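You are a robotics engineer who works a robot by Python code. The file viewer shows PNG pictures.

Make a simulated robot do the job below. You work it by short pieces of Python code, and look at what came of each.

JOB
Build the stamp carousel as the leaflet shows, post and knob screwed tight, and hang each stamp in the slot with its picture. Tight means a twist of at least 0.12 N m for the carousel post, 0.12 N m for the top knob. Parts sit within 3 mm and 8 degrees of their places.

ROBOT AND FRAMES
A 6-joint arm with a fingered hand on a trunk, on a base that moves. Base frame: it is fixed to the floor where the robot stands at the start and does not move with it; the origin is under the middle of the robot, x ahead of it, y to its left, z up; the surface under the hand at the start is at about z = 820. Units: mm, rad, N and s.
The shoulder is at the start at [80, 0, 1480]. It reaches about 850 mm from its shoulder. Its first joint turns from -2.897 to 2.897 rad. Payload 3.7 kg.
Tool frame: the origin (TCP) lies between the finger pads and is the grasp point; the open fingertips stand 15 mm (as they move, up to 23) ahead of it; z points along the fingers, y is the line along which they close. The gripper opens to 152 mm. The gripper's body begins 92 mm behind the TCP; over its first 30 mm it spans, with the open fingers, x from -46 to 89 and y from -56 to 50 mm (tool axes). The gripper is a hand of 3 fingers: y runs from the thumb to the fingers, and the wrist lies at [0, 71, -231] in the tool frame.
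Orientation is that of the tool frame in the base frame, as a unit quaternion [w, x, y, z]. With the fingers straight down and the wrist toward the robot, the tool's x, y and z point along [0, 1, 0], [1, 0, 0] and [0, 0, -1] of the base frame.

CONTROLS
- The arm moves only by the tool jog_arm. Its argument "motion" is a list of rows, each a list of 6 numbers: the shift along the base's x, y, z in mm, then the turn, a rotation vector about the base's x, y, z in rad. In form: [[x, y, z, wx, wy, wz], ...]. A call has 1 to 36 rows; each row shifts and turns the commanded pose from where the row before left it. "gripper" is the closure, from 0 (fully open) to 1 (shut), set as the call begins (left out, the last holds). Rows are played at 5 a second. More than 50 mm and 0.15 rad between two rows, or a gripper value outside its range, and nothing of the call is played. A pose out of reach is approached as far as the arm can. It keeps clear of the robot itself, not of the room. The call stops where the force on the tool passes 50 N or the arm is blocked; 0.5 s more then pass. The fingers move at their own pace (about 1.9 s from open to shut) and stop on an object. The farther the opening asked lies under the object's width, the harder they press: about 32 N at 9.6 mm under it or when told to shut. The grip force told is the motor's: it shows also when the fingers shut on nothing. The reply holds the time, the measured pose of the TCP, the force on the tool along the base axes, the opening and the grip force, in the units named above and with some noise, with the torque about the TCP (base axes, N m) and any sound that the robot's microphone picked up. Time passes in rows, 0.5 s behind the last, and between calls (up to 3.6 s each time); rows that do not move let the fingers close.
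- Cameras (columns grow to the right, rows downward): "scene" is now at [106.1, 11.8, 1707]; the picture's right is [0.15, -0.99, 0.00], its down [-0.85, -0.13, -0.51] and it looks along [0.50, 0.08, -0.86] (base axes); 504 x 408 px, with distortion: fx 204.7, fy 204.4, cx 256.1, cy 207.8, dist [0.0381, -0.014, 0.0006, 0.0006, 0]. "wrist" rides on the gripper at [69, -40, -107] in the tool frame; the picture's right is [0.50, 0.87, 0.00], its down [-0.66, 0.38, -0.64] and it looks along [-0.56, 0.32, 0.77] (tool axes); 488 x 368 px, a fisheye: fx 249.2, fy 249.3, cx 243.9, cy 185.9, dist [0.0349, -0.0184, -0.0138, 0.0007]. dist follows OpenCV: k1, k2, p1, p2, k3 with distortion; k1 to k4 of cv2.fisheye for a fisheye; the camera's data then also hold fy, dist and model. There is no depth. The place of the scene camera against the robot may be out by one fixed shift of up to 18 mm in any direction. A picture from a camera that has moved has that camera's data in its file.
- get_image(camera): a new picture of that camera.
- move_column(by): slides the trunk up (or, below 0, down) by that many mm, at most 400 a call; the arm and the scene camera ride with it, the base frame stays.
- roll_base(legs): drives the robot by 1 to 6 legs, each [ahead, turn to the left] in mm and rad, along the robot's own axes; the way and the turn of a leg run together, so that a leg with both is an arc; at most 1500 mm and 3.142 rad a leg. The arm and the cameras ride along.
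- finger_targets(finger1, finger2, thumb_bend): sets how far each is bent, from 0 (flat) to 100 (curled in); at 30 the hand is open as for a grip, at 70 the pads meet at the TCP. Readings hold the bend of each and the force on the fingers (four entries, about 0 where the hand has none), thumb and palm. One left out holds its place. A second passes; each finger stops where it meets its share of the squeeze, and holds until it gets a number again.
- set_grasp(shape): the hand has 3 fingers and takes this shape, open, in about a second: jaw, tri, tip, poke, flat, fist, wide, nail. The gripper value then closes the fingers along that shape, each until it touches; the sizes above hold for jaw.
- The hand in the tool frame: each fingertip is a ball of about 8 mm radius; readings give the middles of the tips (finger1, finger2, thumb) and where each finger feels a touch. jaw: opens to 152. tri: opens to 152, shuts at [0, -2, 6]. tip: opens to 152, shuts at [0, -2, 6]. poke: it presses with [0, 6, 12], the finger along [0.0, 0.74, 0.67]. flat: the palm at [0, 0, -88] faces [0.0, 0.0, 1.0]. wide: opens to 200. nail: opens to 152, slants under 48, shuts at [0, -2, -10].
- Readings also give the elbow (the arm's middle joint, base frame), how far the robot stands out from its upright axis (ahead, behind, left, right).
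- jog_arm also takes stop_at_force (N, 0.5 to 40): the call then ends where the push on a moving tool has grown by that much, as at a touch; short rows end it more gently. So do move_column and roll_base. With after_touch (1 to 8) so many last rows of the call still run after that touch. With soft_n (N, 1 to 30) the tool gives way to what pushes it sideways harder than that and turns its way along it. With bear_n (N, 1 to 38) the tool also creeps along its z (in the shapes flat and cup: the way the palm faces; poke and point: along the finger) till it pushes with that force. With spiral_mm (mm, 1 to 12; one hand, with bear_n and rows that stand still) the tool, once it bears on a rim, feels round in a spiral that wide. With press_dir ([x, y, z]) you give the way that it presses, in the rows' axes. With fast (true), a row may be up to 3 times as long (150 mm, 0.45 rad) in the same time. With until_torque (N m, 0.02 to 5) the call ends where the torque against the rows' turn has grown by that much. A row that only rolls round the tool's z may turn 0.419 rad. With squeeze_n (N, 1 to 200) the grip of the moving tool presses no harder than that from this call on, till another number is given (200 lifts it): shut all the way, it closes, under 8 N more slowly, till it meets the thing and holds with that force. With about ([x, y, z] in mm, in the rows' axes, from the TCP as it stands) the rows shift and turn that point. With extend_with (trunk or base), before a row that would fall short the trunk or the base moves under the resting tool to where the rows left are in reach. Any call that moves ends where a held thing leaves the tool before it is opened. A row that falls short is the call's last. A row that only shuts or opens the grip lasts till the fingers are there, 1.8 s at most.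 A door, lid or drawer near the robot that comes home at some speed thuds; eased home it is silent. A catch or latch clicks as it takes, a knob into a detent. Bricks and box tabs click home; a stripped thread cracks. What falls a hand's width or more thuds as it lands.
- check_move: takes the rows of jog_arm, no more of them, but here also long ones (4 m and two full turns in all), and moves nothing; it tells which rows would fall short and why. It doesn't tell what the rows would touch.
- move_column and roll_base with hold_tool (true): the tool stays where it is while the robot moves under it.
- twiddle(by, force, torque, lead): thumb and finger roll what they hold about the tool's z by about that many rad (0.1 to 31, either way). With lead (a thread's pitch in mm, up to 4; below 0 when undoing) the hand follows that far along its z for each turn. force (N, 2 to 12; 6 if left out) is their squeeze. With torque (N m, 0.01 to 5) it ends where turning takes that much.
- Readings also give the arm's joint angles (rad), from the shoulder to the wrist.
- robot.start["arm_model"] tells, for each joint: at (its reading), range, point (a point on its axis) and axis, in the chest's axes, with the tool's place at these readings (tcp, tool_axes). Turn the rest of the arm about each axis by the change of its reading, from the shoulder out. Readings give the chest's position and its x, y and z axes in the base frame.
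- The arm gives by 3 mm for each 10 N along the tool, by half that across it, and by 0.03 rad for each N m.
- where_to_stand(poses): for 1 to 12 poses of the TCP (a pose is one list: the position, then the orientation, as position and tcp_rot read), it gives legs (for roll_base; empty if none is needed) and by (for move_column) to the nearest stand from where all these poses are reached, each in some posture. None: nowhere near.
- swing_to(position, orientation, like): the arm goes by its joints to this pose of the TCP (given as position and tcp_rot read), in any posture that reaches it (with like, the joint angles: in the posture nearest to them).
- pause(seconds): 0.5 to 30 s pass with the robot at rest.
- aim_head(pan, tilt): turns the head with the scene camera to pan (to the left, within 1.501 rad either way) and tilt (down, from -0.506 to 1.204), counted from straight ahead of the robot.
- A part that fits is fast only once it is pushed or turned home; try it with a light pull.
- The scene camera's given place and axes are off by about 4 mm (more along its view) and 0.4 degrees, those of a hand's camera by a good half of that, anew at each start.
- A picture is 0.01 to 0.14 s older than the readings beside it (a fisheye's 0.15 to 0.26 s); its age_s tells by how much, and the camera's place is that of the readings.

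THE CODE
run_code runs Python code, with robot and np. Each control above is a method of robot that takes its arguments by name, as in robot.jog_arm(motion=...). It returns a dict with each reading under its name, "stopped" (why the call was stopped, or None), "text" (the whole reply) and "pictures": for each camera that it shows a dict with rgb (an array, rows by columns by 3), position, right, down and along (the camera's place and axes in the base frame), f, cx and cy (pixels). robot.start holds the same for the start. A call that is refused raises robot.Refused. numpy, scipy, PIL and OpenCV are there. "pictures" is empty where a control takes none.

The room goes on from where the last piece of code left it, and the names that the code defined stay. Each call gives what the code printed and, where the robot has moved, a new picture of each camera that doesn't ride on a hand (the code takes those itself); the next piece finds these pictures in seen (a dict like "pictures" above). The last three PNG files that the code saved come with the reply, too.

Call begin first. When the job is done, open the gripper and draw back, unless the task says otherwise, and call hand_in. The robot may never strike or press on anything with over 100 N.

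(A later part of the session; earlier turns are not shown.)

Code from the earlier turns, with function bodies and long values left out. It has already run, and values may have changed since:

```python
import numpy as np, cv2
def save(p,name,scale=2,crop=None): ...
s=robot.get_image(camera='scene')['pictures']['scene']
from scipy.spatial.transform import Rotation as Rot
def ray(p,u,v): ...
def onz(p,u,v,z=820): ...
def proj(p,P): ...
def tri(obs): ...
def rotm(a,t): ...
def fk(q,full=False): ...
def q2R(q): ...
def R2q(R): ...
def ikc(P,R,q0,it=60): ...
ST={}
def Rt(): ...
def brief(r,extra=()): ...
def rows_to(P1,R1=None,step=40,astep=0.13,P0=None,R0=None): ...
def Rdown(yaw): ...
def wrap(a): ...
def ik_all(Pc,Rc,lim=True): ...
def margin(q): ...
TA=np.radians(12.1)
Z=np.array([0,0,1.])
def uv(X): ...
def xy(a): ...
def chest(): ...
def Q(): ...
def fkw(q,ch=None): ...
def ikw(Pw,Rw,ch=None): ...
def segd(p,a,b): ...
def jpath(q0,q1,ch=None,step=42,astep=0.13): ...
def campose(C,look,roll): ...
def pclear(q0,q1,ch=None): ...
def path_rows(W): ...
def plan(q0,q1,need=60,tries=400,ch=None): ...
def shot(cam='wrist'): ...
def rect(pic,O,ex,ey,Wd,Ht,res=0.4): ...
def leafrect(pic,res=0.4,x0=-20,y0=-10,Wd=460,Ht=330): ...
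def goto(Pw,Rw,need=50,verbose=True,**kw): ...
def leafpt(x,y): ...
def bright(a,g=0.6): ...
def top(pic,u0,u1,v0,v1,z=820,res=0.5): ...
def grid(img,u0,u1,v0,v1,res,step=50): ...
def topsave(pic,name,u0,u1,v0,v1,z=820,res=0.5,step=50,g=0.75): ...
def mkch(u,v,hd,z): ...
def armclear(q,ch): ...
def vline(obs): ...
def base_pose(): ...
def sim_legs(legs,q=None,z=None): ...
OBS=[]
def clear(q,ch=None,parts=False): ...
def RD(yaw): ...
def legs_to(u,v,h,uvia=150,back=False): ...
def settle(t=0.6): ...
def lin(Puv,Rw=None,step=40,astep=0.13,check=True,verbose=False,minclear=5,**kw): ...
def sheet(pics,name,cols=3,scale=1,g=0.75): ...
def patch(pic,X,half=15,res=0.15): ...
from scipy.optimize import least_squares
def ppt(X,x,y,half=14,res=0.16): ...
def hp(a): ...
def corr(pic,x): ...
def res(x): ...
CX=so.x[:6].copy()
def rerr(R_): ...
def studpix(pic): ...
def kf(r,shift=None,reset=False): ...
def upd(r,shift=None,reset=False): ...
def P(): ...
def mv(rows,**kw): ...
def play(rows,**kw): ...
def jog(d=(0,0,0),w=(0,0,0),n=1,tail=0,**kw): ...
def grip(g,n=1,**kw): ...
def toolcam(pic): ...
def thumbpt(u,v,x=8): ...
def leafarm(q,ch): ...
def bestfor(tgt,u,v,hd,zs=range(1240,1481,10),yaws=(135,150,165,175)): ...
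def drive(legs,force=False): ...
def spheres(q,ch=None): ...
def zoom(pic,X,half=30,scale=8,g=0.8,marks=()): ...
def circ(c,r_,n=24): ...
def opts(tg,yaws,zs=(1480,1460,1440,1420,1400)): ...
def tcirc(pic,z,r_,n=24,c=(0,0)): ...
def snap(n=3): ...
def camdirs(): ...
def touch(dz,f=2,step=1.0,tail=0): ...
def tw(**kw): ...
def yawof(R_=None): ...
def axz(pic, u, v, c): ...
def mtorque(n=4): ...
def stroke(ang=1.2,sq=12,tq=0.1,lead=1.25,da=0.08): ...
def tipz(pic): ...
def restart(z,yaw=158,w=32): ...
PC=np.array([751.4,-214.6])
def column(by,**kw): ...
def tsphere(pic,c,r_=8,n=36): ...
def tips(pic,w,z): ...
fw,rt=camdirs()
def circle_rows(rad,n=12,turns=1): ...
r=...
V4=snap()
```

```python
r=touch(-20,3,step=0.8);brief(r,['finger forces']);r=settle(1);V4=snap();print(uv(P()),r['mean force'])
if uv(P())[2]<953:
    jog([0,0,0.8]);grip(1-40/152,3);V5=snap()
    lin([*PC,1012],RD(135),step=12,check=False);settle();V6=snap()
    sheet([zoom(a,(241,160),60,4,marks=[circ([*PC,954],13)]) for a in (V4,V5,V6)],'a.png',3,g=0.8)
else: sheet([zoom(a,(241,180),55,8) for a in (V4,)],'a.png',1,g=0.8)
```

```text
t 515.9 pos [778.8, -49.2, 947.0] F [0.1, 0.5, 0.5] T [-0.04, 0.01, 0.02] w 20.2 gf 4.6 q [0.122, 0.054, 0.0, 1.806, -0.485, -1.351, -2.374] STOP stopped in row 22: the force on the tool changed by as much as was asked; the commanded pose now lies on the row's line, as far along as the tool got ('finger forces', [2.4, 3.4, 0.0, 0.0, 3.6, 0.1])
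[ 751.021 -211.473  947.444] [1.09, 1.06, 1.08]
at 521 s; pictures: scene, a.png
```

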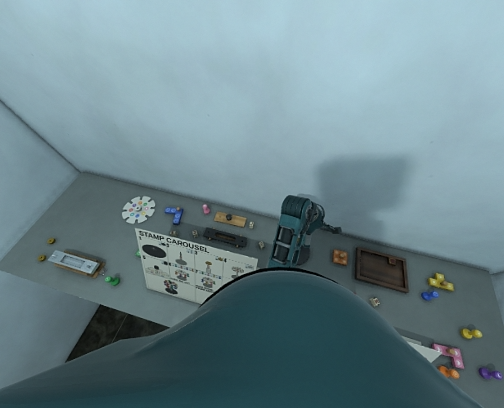

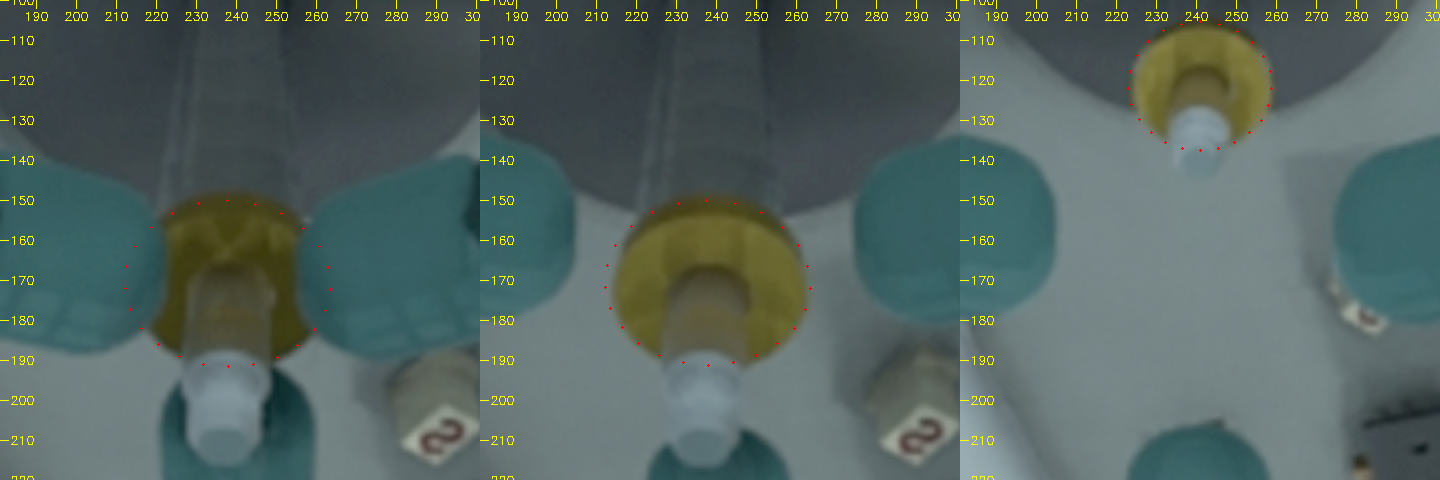

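```python
CX[1]-=0.9
PC=np.array([751.6,-213.4]);OBS[:]=[(*PC,13,980)]
lin([735,-260,1075],RD(130),minclear=10)
upd(robot.set_grasp(shape='tip'));grip(0.6)
L=legs_to(250,570,0.0,uvia=70,back=True);print(np.round(L,2),sim_legs(L))
```

```text
[[-239.33    0.  ]
 [   0.     -1.69]
 [-770.56    0.  ]
 [   0.      1.57]
 [ 180.      0.  ]] (array([250., 570.,   0.]), {'back': 139, 'side': 351, 'table': 242, 'leaf': 53, 'self': 85, 'o0': 84}, 96)
at 526 s; pictures: scene
```

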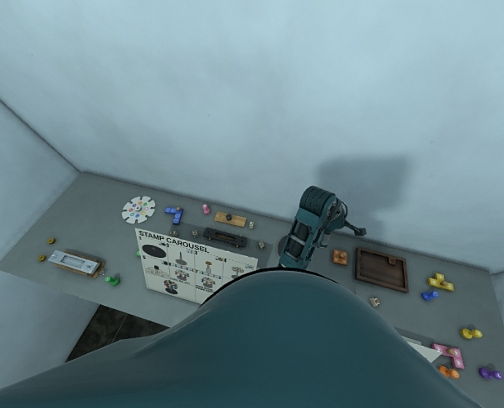

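```python
print(uv(onz(s,395/3,496/3+130,0)),uv(onz(s,1128/3,450/3+130,0)))
drive(L[:-1])
u,v,h=base_pose();drive([((250-u)/np.cos(h),0)])
w=snap();save(bright(w['rgb'],0.8),'w.png')
```

```text
[390.853 923.637   0.   ] [ 389.886 -977.518    0.   ]
legs [[-239.33, 0.0], [0.0, -1.69], [-770.56, 0.0], [0.0, 1.57]] -> [ 70. 570.   0.] {'back': 139, 'side': 351, 'table': 242, 'leaf': 78, 'self': 85, 'o0': 84} col 96
base [ 76.42 577.82   0.01] tcp [ 493.202  439.582 1075.6  ]
legs [[173.58, 0.0]] -> [250.   578.93   0.01] {'back': 188, 'side': 394, 'table': 240, 'leaf': 61, 'self': 84, 'o0': 589} col 140
base [250.27 578.7    0.  ] tcp [ 668.166  440.425 1075.5  ]
at 545 s; pictures: scene, w.png
```

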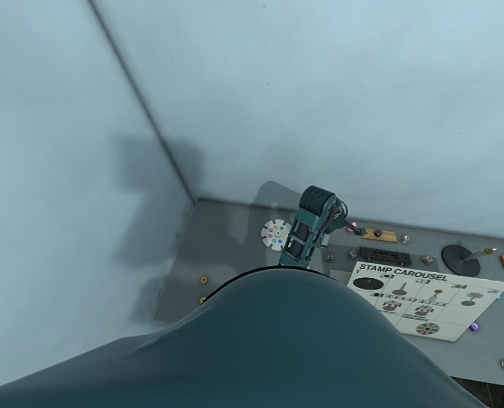

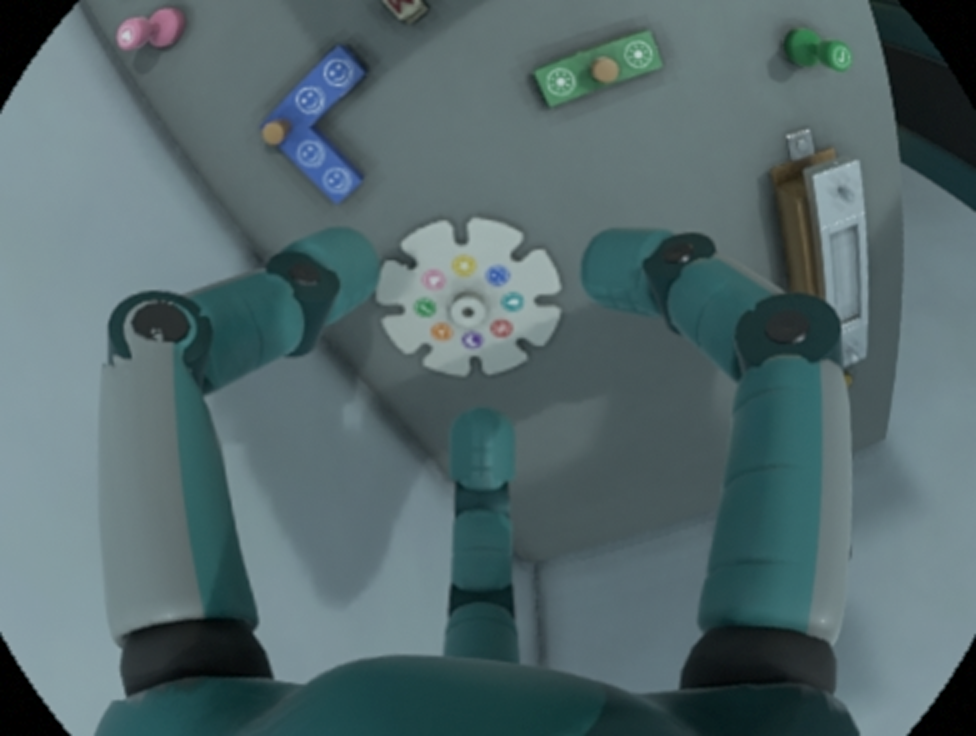

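```python
D=[w]
dc=uv(onz(w,468/2,312/2,838));print(dc)
for tg,yaw in (([dc[0]-10,dc[1]-40,940],150),([dc[0],dc[1],900],160),([dc[0],dc[1],900],100),([dc[0]-40,dc[1]-30,890],125)):
    lin(tg,RD(yaw),minclear=15);settle();D.append(snap());print(Q())
sheet(D[1:],'a.png',2,1.6)
```

```text
[745.279 561.974 838.   ]
[ 0.066  0.138  0.     1.67  -0.318 -1.178 -2.651]
[-0.021  0.147  0.     1.508 -0.281 -1.016 -2.702]
[-0.126  0.323  0.     1.255 -0.7   -1.546 -1.607]
[-0.028  0.103  0.     1.525 -0.602 -1.262 -2.068]
at 553 s; pictures: scene, a.png
```

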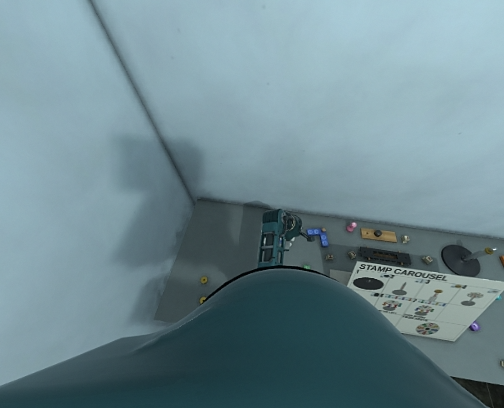

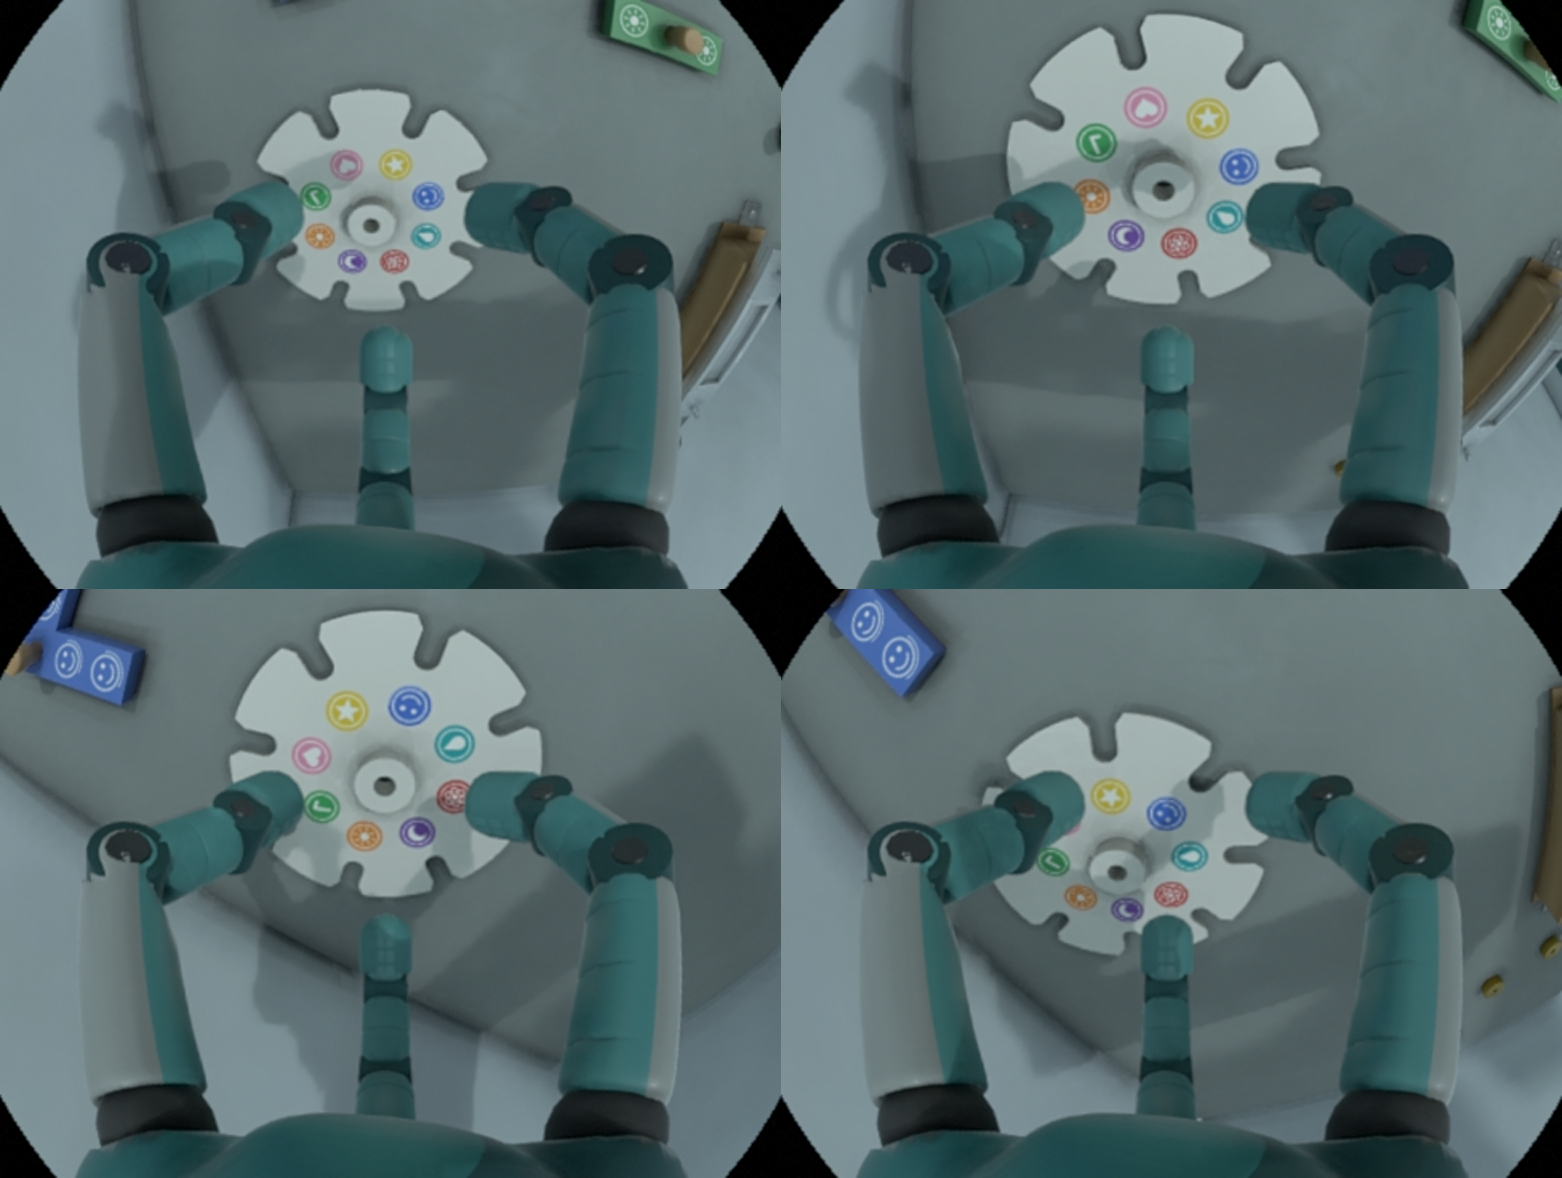

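```python
def sp(i,x,y): return ((x-781*(i%2))/1.6-0.19,(y-589*(i//2))/1.6-0.19)
Xh,e=tri([(D[0],468/2,312/2)]+[(D[i+1],*sp(i,*a)) for i,a in enumerate([(371,225.5),(1163,190),(384.5,786),(1117,872)])]);print('hub',uv(Xh),e)
Xy,e=tri([(D[0],463/2,265/2)]+[(D[i+1],*sp(i,*a)) for i,a in enumerate([(395,164),(1207,118),(346.5,711),(1110,796)])]);print('star',uv(Xy),e)
Xb,e=tri([(D[0],498/2,275/2)]+[(D[i+1],*sp(i,*a)) for i,a in enumerate([(427.5,195.5),(1238.5,166),(409,705.5),(1166,813.5)])]);print('smile',uv(Xb),e)
h=uv(Xh)
ims=[grid(bright(top(D[i],h[0]-90,h[0]+90,h[1]-90,h[1]+90,823.5,0.25),0.8),h[0]-90,h[0]+90,h[1]-90,h[1]+90,0.25,10) for i in (2,3)]
sheet(ims,'a.png',2,g=1)
sheet([zoom(D[i],Xh,32,8,marks=[circ(h,15),circ(h,5.3),circ([h[0],h[1],823.5],15)]) for i in (2,3,4)],'b.png',3,g=1)
```

```text
hub [746.069 561.701 837.531] [array([-0.5, -0.1]), array([-0.7,  0.2]), array([0.8, 0.9]), array([ 0. , -0.4]), array([ 0.5, -0.4])]
star [732.115 527.106 825.869] [array([-0.2,  0. ]), array([-0.9,  0.4]), array([0.8, 0.7]), array([-0.2, -0.3]), array([ 0.3, -0.7])]
smile [711.906 547.516 825.467] [array([-0.7, -0.1]), array([-0.6,  0.5]), array([0.6, 0.9]), array([ 0.2, -0.3]), array([ 0.6, -0.8])]
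at 553 s; pictures: a.png, b.png
```

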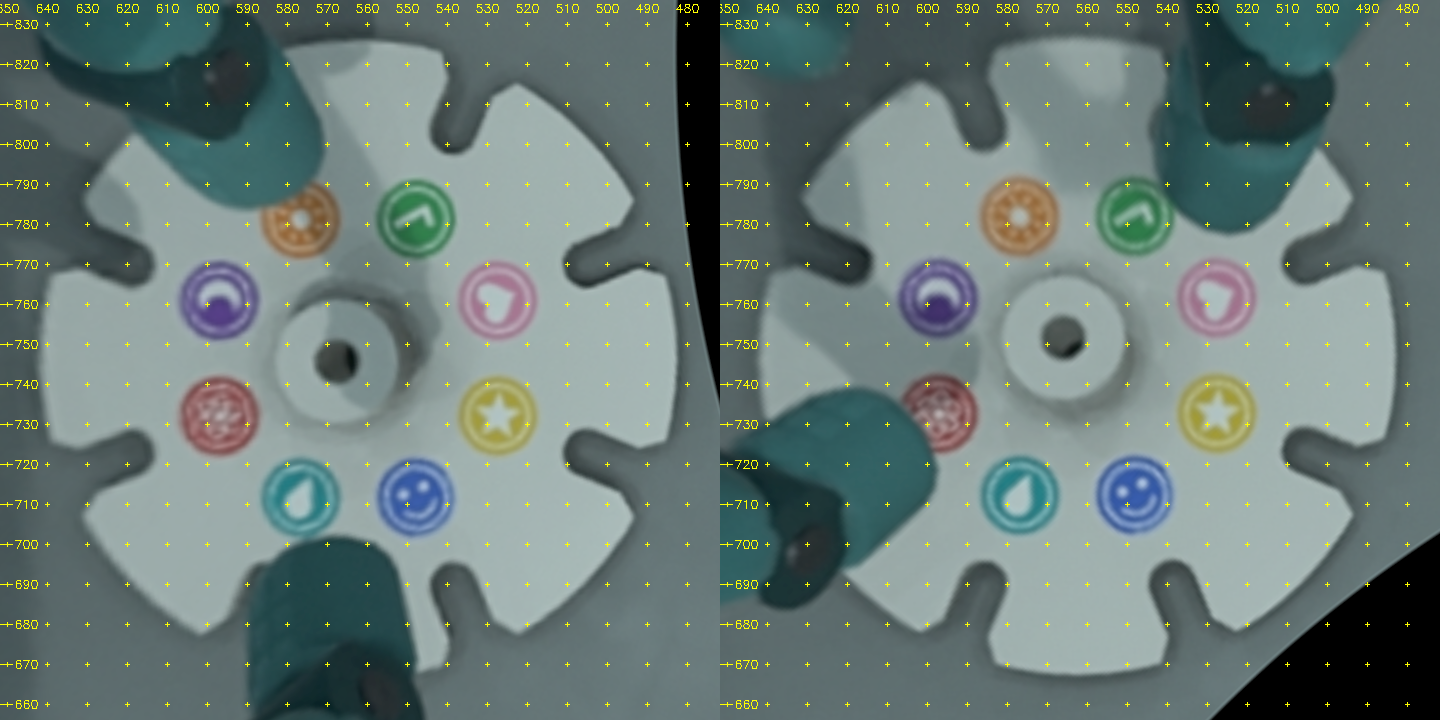

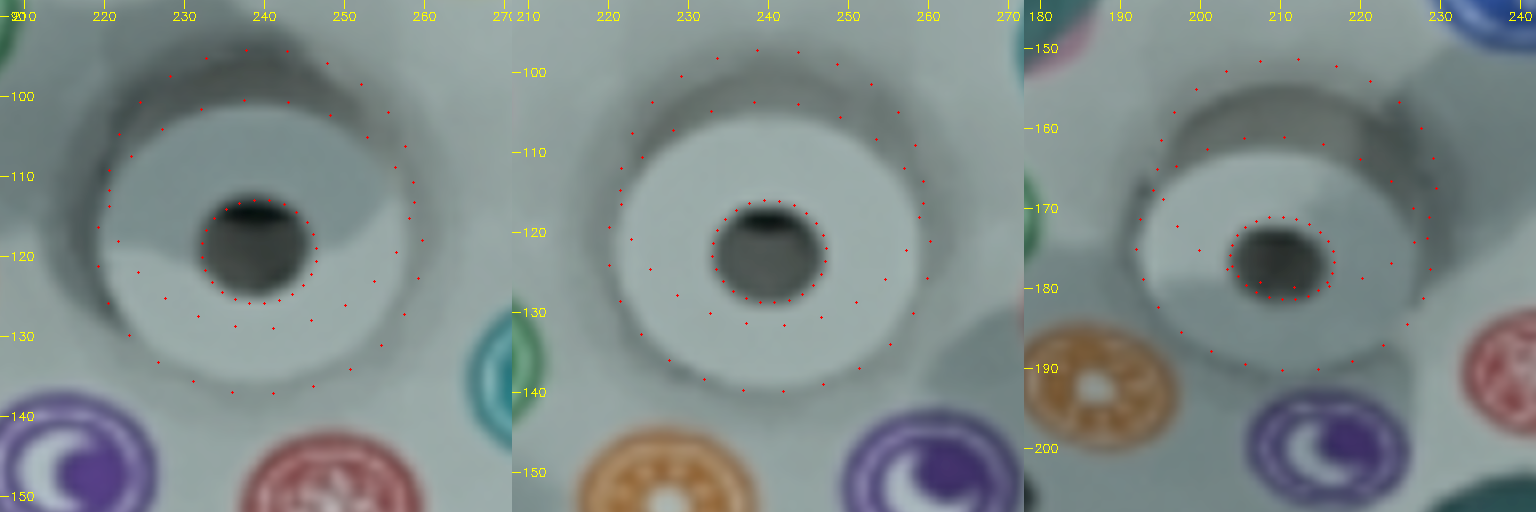

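```python
grip(1-42/152)
lin([746.2,561.8,862],RD(135),minclear=10,step=20);settle();D1=snap()
hx=uv(onz(D1,*proj(D1,Xh),837))
sheet([zoom(D1,Xh,45,8,marks=[circ(h,14.3),circ(h,5.3),tcirc(D1,862-837,14.3)])],'a.png',1,g=0.9);print(uv(P()),rerr(RD(135)),Q())
```

```text
[746.983 561.783 861.816] [-0.002 -0.001  0.002] [-0.086  0.227  0.     1.253 -0.599 -1.068 -2.087]
at 556 s; pictures: scene, a.png
```

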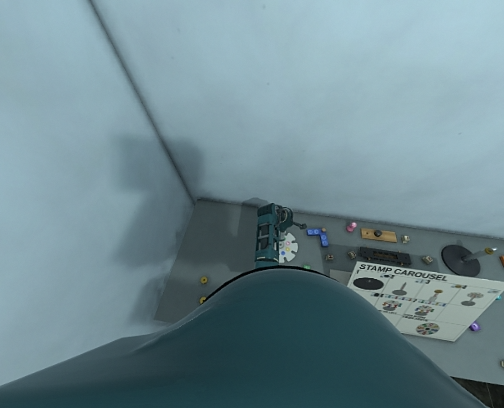

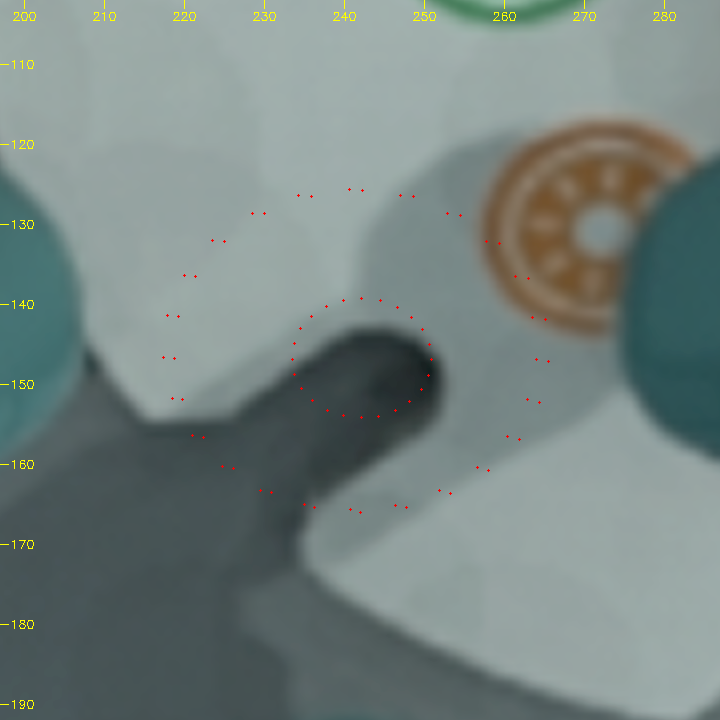

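```python
r=settle(0.5);print(r['text'])
w=snap();save(bright(w['rgb'],0.8),'w.png')
sc=shot('scene');save(bright(sc['rgb'],0.8),'s.png',6,(220,180,360,290))
topsave(w,'a.png',560,880,380,700,z=825,res=0.4)
```

```text
time_s: 556.6
position: [612.7, 705.7, 862.6]
tcp_rot: [0.0, -0.479, 0.878, -0.001]
force: [0.7, 0.2, -0.6]
mean force: [-0.21, -0.26, -0.41]
torque: [-0.03, -0.02, 0.02]
grip_width: 40.4
grip_force: 0.1
shape: tip
bend: [59.0, 59.0, 60.0]
finger forces: [0.0, 0.1, 0.1, 0.0, 0.1, 0.0]
fingertips: [[24.9, 14.7, 5.4], [-24.6, 14.5, 5.6], [0.4, -29.0, 6.1]]
joint angles: [-0.086, 0.227, 0.0, 1.253, -0.599, -1.068, -2.087]
elbow: [309.7, 669.6, 1153.6]
trunk travel left (down, up): [-836.0, 4.0]
robot x, y, heading: [124.8, 617.1, 0.213]
stands out: [555.0, 268.0, 304.0, 304.0]
chest position: [123.4, 618.3, 1475.4]
chest axes: [[0.9769, 0.2138, -0.0001], [-0.2138, 0.9769, 0.0], [0.0001, 0.0, 1.0]]
head pan, tilt: [0.152, 1.038]
at 557 s; pictures: scene, w.png, s.png, a.png
```

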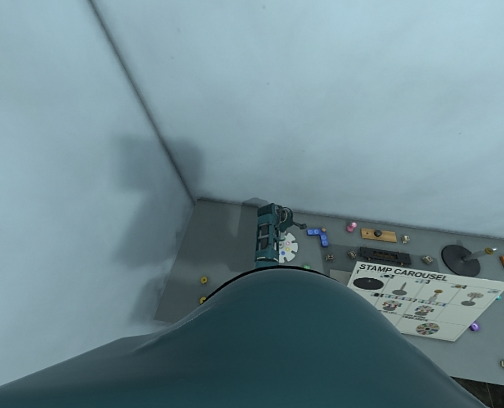

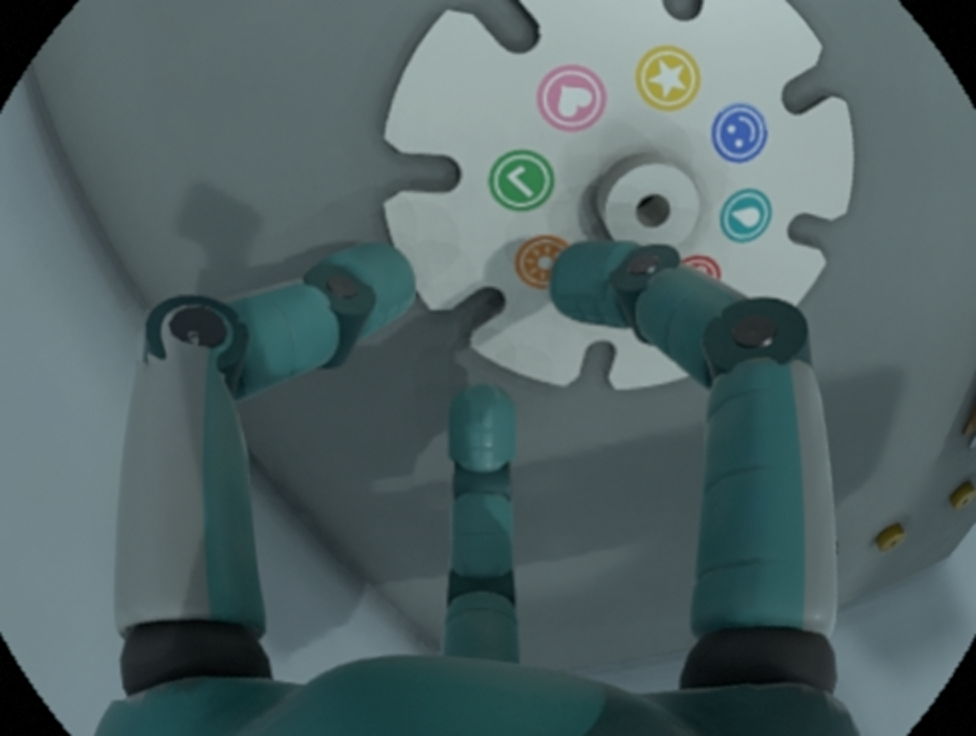

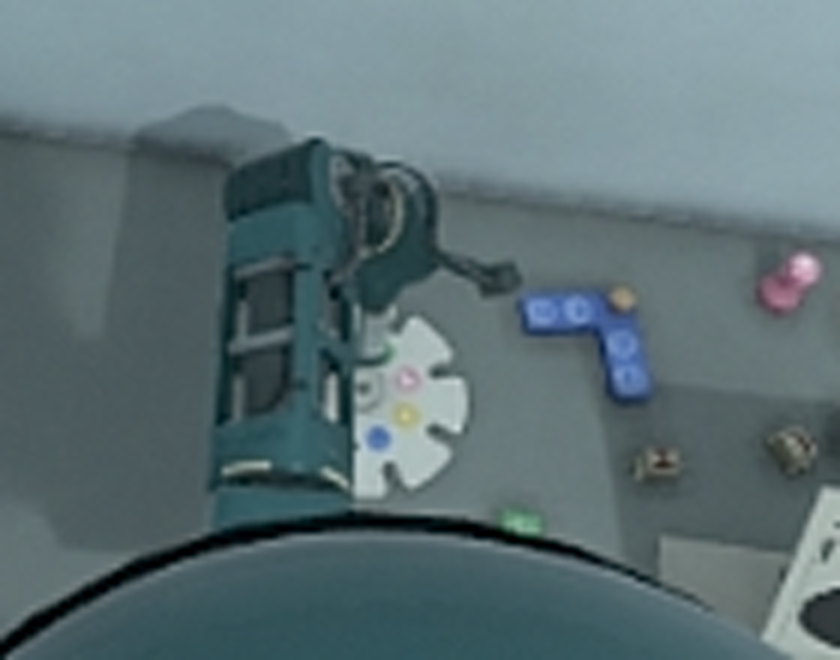

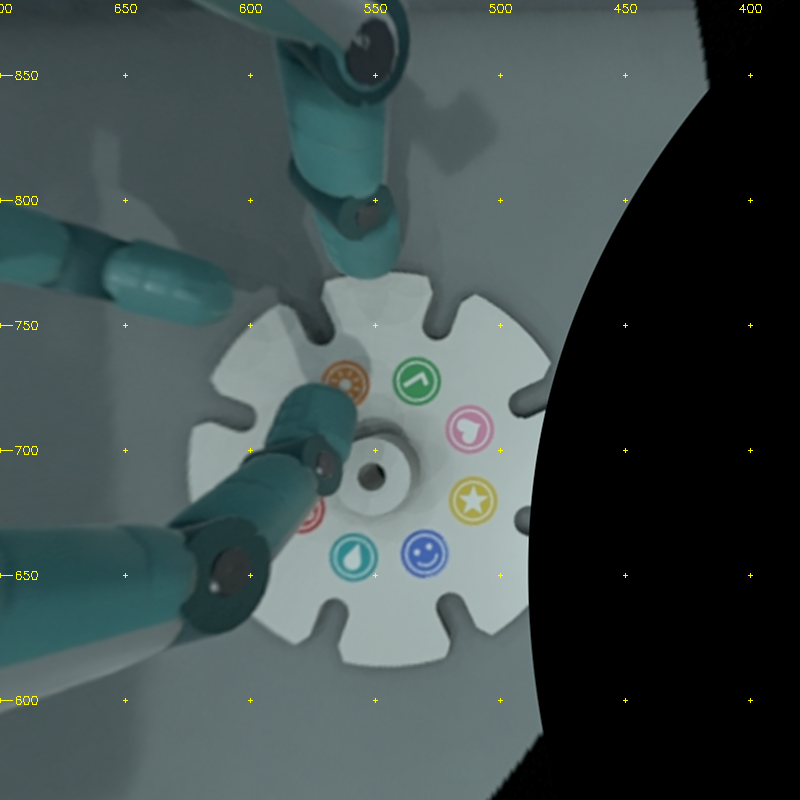

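```python
hx=uv(onz(w,653/2-0.25,210/2-0.25,837));print(hx)
lin([746,562,885],RD(135),minclear=10)
lin([hx[0],hx[1],885],RD(135),minclear=10,step=20);settle();D2=snap()
lin([hx[0],hx[1],862],RD(135),minclear=10,step=10,stop_at_force=3);settle();D1=snap()
sheet([zoom(a,xy(hx),45,8,marks=[circ(hx,14.3),circ(hx,5.3)]) for a in (D2,D1)],'a.png',2,g=0.9);print(uv(P()),rerr(RD(135)),Q())
```

```text
[692.36 545.85 837.  ]
[692.744 545.916 861.775] [-0.002  0.001  0.002] [-0.052  0.049  0.     1.487 -0.569 -1.098 -2.154]
at 561 s; pictures: scene, a.png
```

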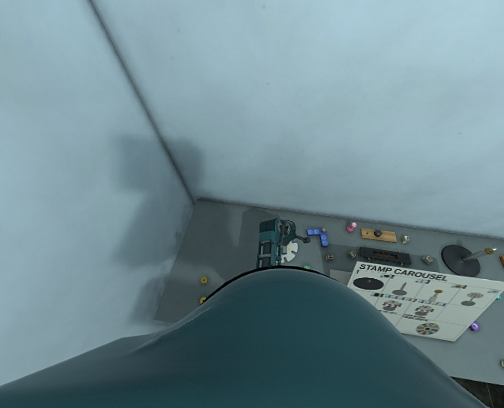

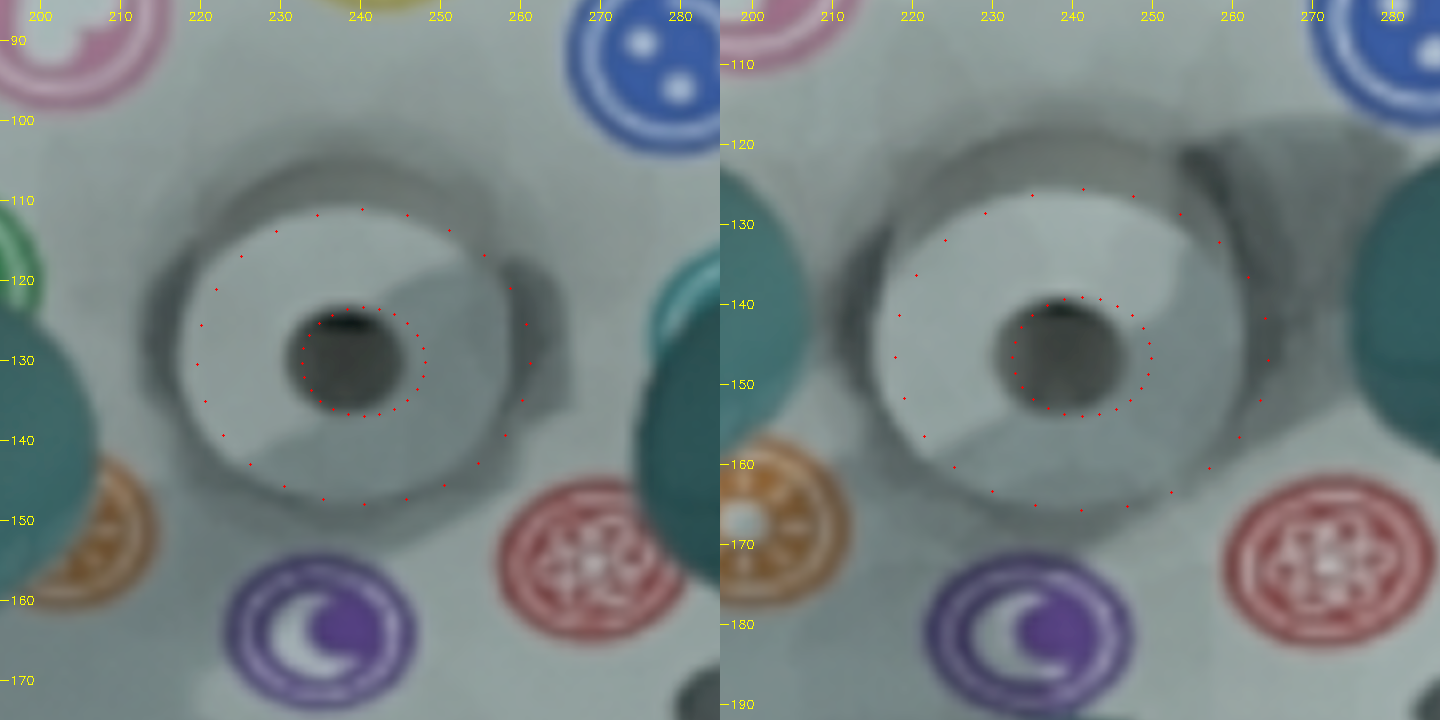

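```python
hx=uv(onz(D1,238.3,146.3,837));print(hx)
lin([hx[0],hx[1],846],RD(135),minclear=5,step=8,stop_at_force=3)
r=touch(-12,2.5,step=0.8);brief(r,['finger forces','touch']);r=settle(0.6);print(uv(P()));D3=snap()
dz=uv(P())[2]-837
sheet([zoom(D3,(241,170),55,7,marks=[tcirc(D3,dz,14.3),tcirc(D3,dz,5.3)]+tips(D3,ST['grip_width'],6))],'a.png',1,g=0.9)
```

```text
[694.013 545.114 837.   ]
t 565.1 pos [564.1, 678.6, 839.6] F [0.3, -0.3, 0.6] T [-0.02, 0.02, 0.02] w 41.4 gf 0.0 q [-0.051, 0.068, 0.0, 1.377, -0.597, -1.021, -2.1] STOP stopped in row 12: the force on the tool changed by as much as was asked; the commanded pose now lies on the row's line, as far along as the tool got ('finger forces', [0.1, 0.1, 0.1, 0.0, 0.2, 0.1]) ('touch', None)
[693.308 544.824 839.15 ]
at 566 s; pictures: scene, a.png
```

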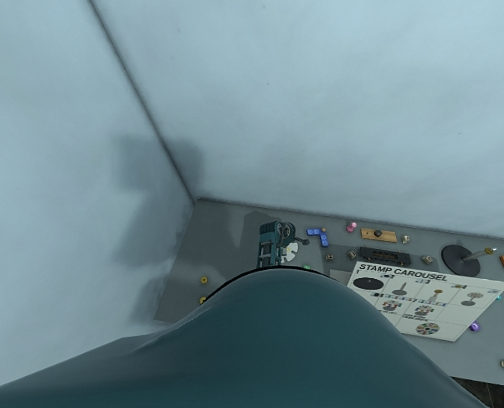

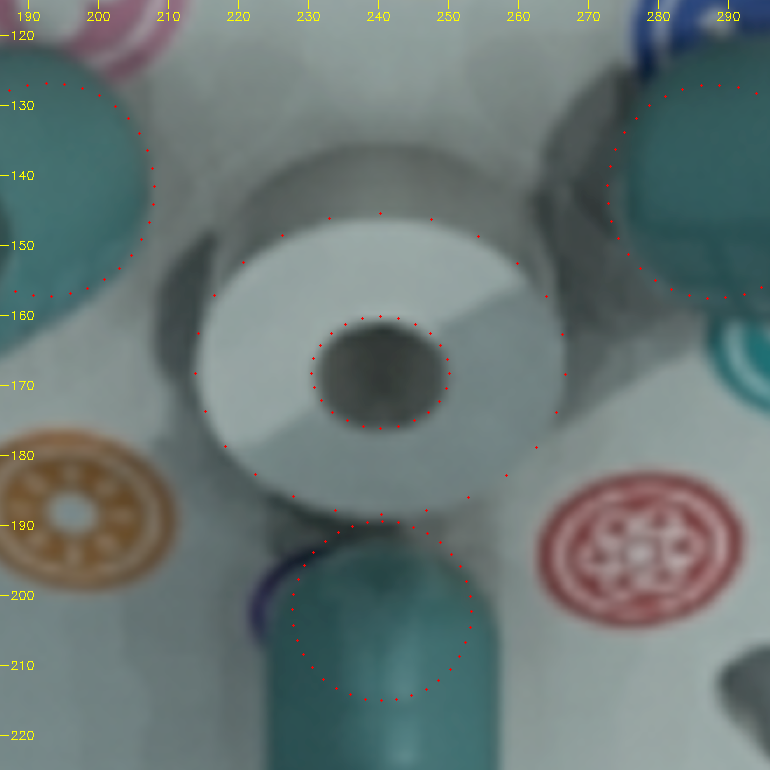

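```python
r=grip(1.0,3,squeeze_n=8);r=grip(1.0,3,squeeze_n=22);brief(r,['finger forces','touch','fingertips']);D4=snap();ZD=uv(P())[2]
r=jog([0,0,12],n=4,tail=4);brief(r,['mean force','finger forces','touch','fingertips']);D5=snap()
r=jog([0,0,40],n=4,tail=4);brief(r,['mean force','finger forces','touch','fingertips']);D6=snap()
sheet([D4,D6],'a.png',2,1.6)
```

```text
t 567.5 pos [563.3, 677.4, 838.5] F [0.6, -0.4, 0.4] T [0.0, -0.01, -0.03] w 21.9 gf 15.3 q [-0.047, 0.068, 0.0, 1.375, -0.597, -1.019, -2.101]   ('finger forces', [13.4, 12.4, 0.1, 0.1, 14.6, 0.1]) ('touch', [[13.4, 6.9, 6.9], [-12.6, 7.8, 4.5], [-0.1, -10.8, 6.1]]) ('fingertips', [[17.0, 9.7, 6.4], [-18.3, 10.1, 5.4], [0.0, -17.3, 5.8]])
t 569.2 pos [563.4, 678.9, 852.6] F [0.4, 0.2, -1.1] T [0.01, -0.01, 0.01] w 22.1 gf 22.3 q [-0.049, 0.058, 0.0, 1.436, -0.579, -1.061, -2.133]   ('mean force', [-0.1, 0.01, -0.7]) ('finger forces', [19.2, 18.5, 0.0, 0.1, 20.2, 0.0]) ('touch', [[13.2, 7.4, 6.4], [-13.4, 7.8, 5.2], [0.2, -11.1, 6.1]]) ('fingertips', [[16.8, 10.2, 5.7], [-17.1, 10.3, 5.1], [-0.7, -15.7, 5.5]])
t 570.9 pos [564.5, 678.4, 892.0] F [-0.5, 0.3, -0.7] T [0.0, 0.0, 0.0] w 22.1 gf 22.2 q [-0.047, 0.044, 0.0, 1.606, -0.541, -1.192, -2.224]   ('mean force', [-0.1, -0.02, -0.84]) ('finger forces', [19.4, 18.5, 0.0, 0.0, 20.4, 0.0]) ('touch', [[13.1, 6.8, 6.0], [-13.1, 7.7, 5.3], [-0.4, -11.6, 5.9]]) ('fingertips', [[16.8, 10.2, 5.7], [-17.1, 10.3, 5.1], [-0.7, -15.7, 5.5]])
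at 571 s; pictures: scene, a.png
```

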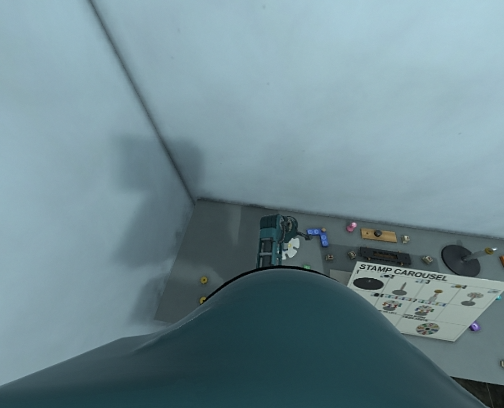

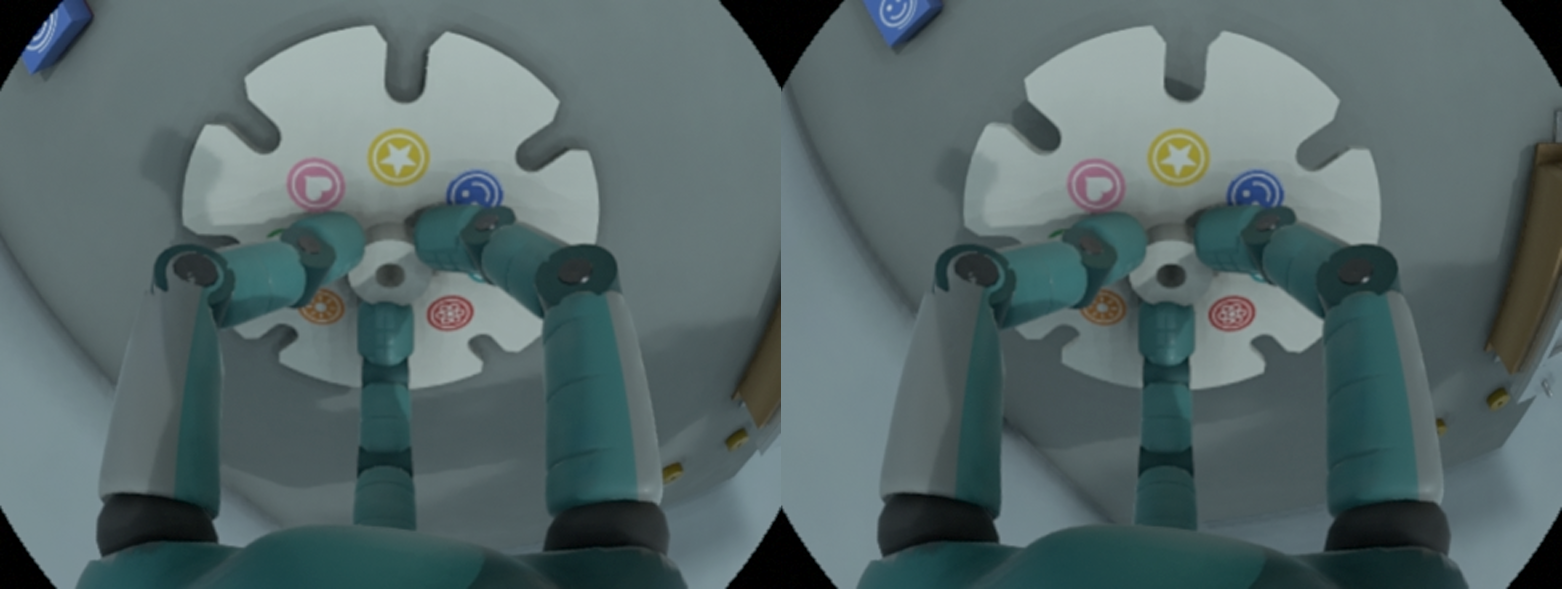

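```python
COL=['teal','red','purple','orange','green','pink','yellow','blue']
def discframe(c,ang,tilt=(0,0)):
    return xy(c),Rot.from_rotvec(xy([tilt[0],tilt[1],0])).as_matrix()@rotm(Z,TA+ang)
def dpatch(pic,C,Rd,pt,half,res=0.25):
    O=C+Rd@np.array([pt[0]-half,pt[1]+half,0]);return rect(pic,O,Rd[:,0],-Rd[:,1],2*half,2*half,res)
def slotang(k): return -np.pi/4*k
def iconpt(k,r_=37.6): return r_*np.array([np.cos(slotang(k)),np.sin(slotang(k))])
# centre and angle from the ring centres in D[2], D[3]
def ringcentre(im):
    hsv=cv2.cvtColor(im,cv2.COLOR_RGB2HSV);g=im.astype(float);bg=np.median(np.r_[g[:4].reshape(-1,3),g[-4:].reshape(-1,3)],0)
    ch=g/g.sum(2,keepdims=True);d=np.linalg.norm(ch-bg/bg.sum(),axis=2)
    m=(d>0.45*np.percentile(d,90)).astype(np.uint8);cs,_=cv2.findContours(m,cv2.RETR_EXTERNAL,cv2.CHAIN_APPROX_NONE);c=max(cs,key=cv2.contourArea)
    (x,y),(a,b),_=cv2.fitEllipse(cv2.convexHull(c));return x,y,a,b
C0,Rd0=discframe([746.3,561.8,825],np.radians(157.3))
for i in (1,2,3):
    pts=[]
    for k in range(8):
        x,y,a,b=ringcentre(dpatch(D[i],C0,Rd0,iconpt(k),13));pts.append([*(iconpt(k)+[x*0.25-13,13-y*0.25]),a*.25,b*.25])
    pts=np.array(pts);print(i,np.c_[pts[:,:2]-[iconpt(k) for k in range(8)],pts[:,2:]].T.round(1))
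sheet([dpatch(D[i],C0,Rd0,(0,0),85) for i in (2,3)],'a.png',2)
```

```text
1 [[ 0.5  0.6  1.   1.1 -2.1  1.   0.7  0.5]
 [ 0.5  0.7  0.7  0.3 -2.2  0.1  0.  -0.1]
 [18.9 19.3 19.2 19.1 19.5 19.8 19.7 18.4]
 [19.2 19.6 19.4 19.5 28.1 20.1 19.8 19.2]]
2 [[ 2.1 -0.5 -0.2  0.  -0.1 -0.4 -0.6 -0.7]
 [ 2.4  0.4  0.3  0.2 -0.1 -0.2 -0.1 -0.2]
 [19.9 19.8 19.5 19.2 18.9 20.1 19.8 18.7]
 [27.2 19.8 19.6 19.7 19.1 20.2 19.9 19.2]]
3 [[-0.4 -0.5  0.   0.  -2.9 -0.2 -0.4 -0.6]
 [-0.1  0.3 -0.1 -0.2  2.2 -0.6 -0.6 -0.7]
 [19.4 18.8 19.4 19.5 19.8 20.3 19.8 18.6]
 [19.5 19.7 19.8 19.6 27.5 20.3 19.9 19.3]]
at 571 s; pictures: a.png
```

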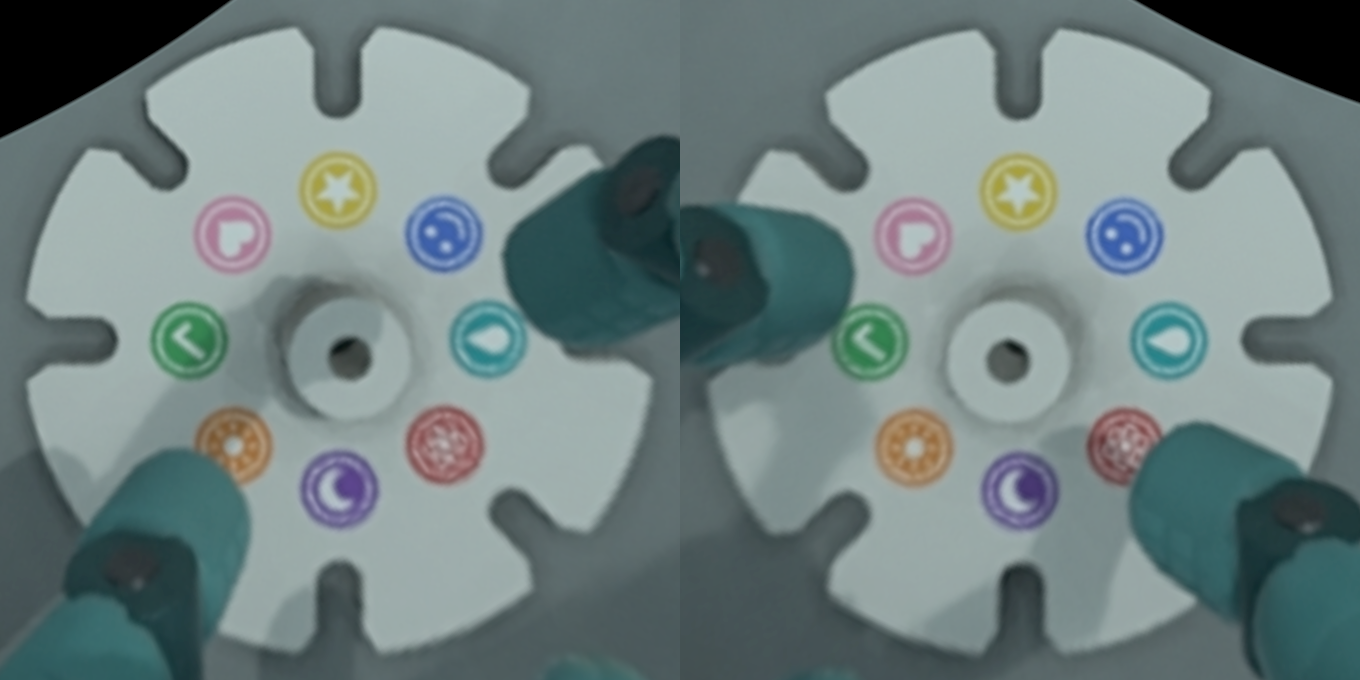

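```python
def iconpt(k,r_=37.35): return r_*np.array([np.cos(slotang(k)),np.sin(slotang(k))])
def feat(im):
    g=im.astype(np.float32)+4;f=np.log(g);f=cv2.GaussianBlur(f,(0,0),1.5)
    return np.dstack([f[...,0]-f[...,1],f[...,2]-f[...,1],0.5*(f.mean(2)-cv2.GaussianBlur(f.mean(2),(0,0),12))]).astype(np.float32)
TPL=[]
for k in range(8):
    src=D[3] if k==0 else D[2]
    x,y,a,b=ringcentre(dpatch(src,C0,Rd0,iconpt(k),13));c=iconpt(k)+[x*0.25-13,13-y*0.25]
    TPL.append(feat(dpatch(src,C0,Rd0,c,18))[30:115,30:115].copy())
def fitdisc(pic,c,ang,tilt=(0,0),free='xya',half=18,thr=0.8,verbose=True):
    x=np.r_[c,ang,tilt].astype(float);idx={'xya':[0,1,3],'xyza':[0,1,2,3],'all':[0,1,2,3,4,5]}[free]
    for it in range(3):
        C,Rd=discframe(x[:3],x[3],x[4:]);obs=[]
        for k in range(8):
            m=cv2.matchTemplate(feat(dpatch(pic,C,Rd,iconpt(k),half)),TPL[k],cv2.TM_CCOEFF_NORMED);_,sc_,_,l=cv2.minMaxLoc(m)
            if sc_>(thr if it else thr-0.1):
                pt=iconpt(k)+[(l[0]+42)*0.25-half,half-(l[1]+42)*0.25];obs.append((k,proj(pic,C+Rd@np.r_[pt,0]),sc_))
        if len(obs)<2: print('few icons',len(obs));return None
        def rs(y):
            z=x.copy();z[idx]=y;C,Rd=discframe(z[:3],z[3],z[4:])
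            return np.ravel([proj(pic,C+Rd@np.r_[iconpt(k),0])-m for k,m,_ in obs])
        so=least_squares(rs,x[idx],loss='soft_l1',f_scale=0.5);x[idx]=so.x;half=18
    if verbose: print('disc',x[:3].round(2),'ang %.1f'%(np.degrees(x[3])%360),'tilt',x[4:],'icons',[k for k,_,_ in obs],'rms %.2f'%np.sqrt(np.mean(rs(so.x)**2)))
    return x
for pic in (D1,D3,D4,D5,D6):
    p_=uv(pic['P']);c=[p_[0],p_[1],825 if pic in () else max(825,p_[2]-14) if (pic is D5 or pic is D6) else 825]
    x=fitdisc(pic,c,np.radians(161),free='all',half=24);print('   rel',x[:3]-p_,'tool tilt',uv(Rot.from_matrix(pic['R']@RD(135).T).as_rotvec()))
    x=fitdisc(pic,c,np.radians(161),free='xyza',half=24);print('   rel',x[:3]-p_)
```

```text
disc [694.18 545.62 824.47] ang 160.3 tilt [-0.001  0.007] icons [1, 2, 5, 6, 7] rms 0.11
   rel [  1.436  -0.293 -37.304] tool tilt [-0.003  0.001  0.003]
disc [694.22 545.71 824.49] ang 160.2 tilt [0. 0.] icons [1, 2, 5, 6, 7] rms 0.17
   rel [  1.479  -0.207 -37.288]
disc [693.71 545.19 824.8 ] ang 160.2 tilt [-0.001  0.014] icons [1, 6] rms 0.00
   rel [  0.159   0.494 -14.515] tool tilt [-0.002  0.001  0.003]
disc [693.58 545.11 824.9 ] ang 160.3 tilt [0. 0.] icons [1, 6] rms 0.00
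   rel [  0.032   0.411 -14.414]
disc [692.07 546.83 825.51] ang 161.6 tilt [-0.001  0.005] icons [1, 5, 6] rms 0.00
   rel [ -1.16    2.279 -13.601] tool tilt [-0.002  0.001  0.003]
disc [692.07 546.84 825.52] ang 161.5 tilt [0. 0.] icons [1, 5, 6] rms 0.00
   rel [ -1.156   2.29  -13.586]
disc [692.26 547.48 837.69] ang 162.0 tilt [ 0.011 -0.005] icons [1, 5, 6] rms 0.00
   rel [ -1.132   2.633 -13.905] tool tilt [-0.004  0.002  0.002]
disc [692.17 547.3  838.1 ] ang 161.8 tilt [0. 0.] icons [1, 5, 6] rms 0.12
   rel [ -1.23    2.449 -13.493]
disc [692.17 547.57 877.74] ang 162.0 tilt [0.   0.02] icons [1, 5, 6] rms 0.00
   rel [ -1.115   2.663 -13.969] tool tilt [-0.003  0.002  0.003]
disc [692.09 547.2  878.48] ang 162.0 tilt [0. 0.] icons [1, 5, 6] rms 0.13
   rel [ -1.196   2.296 -13.224]
at 571 s; pictures: none, as the robot has not moved
```

```python
HELD=[]
_sph=spheres
def spheres(q,ch=None):
    S=_sph(q,ch)
    if HELD:
        Pw,Rw,_=fkw(q,ch);S=np.vstack([S]+[np.r_[Pw+Rw@np.array(o,float),r_] for o,r_ in HELD])
    return S
HELD[:]=[([72*np.cos(a),72*np.sin(a),16],8) for a in np.linspace(0,2*np.pi,12,endpoint=False)]
lin([680,545,1075],RD(135),step=25,minclear=20)
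L=legs_to(307,-172,0.12,uvia=40,back=False);print(np.round(L,2),sim_legs(L))
drive(L[:-1])
w=snap();print(ST['finger forces']);save(bright(w['rgb'],0.8),'w.png')
```

```text
[[-210.37    0.  ]
 [   0.     -1.58]
 [ 781.97    0.  ]
 [   0.      1.69]
 [ 268.93    0.  ]] (array([ 307.  , -172.  ,    0.12]), {'back': 87, 'side': 345, 'table': 231, 'leaf': -6, 'self': 79, 'o0': 71}, 67)
legs [[-210.37, 0.0], [0.0, -1.58], [781.97, 0.0], [0.0, 1.69]] -> [  40.   -204.19    0.12] {'back': 173, 'side': 345, 'table': 231, 'leaf': 49, 'self': 79, 'o0': 204} col 161
base [  66.72 -205.45    0.18] tcp [ 495.906 -162.256 1075.1  ]
[18.6, 19.8, 0.1, 0.0, 21.1, 0.0]
at 589 s; pictures: scene, w.png
```

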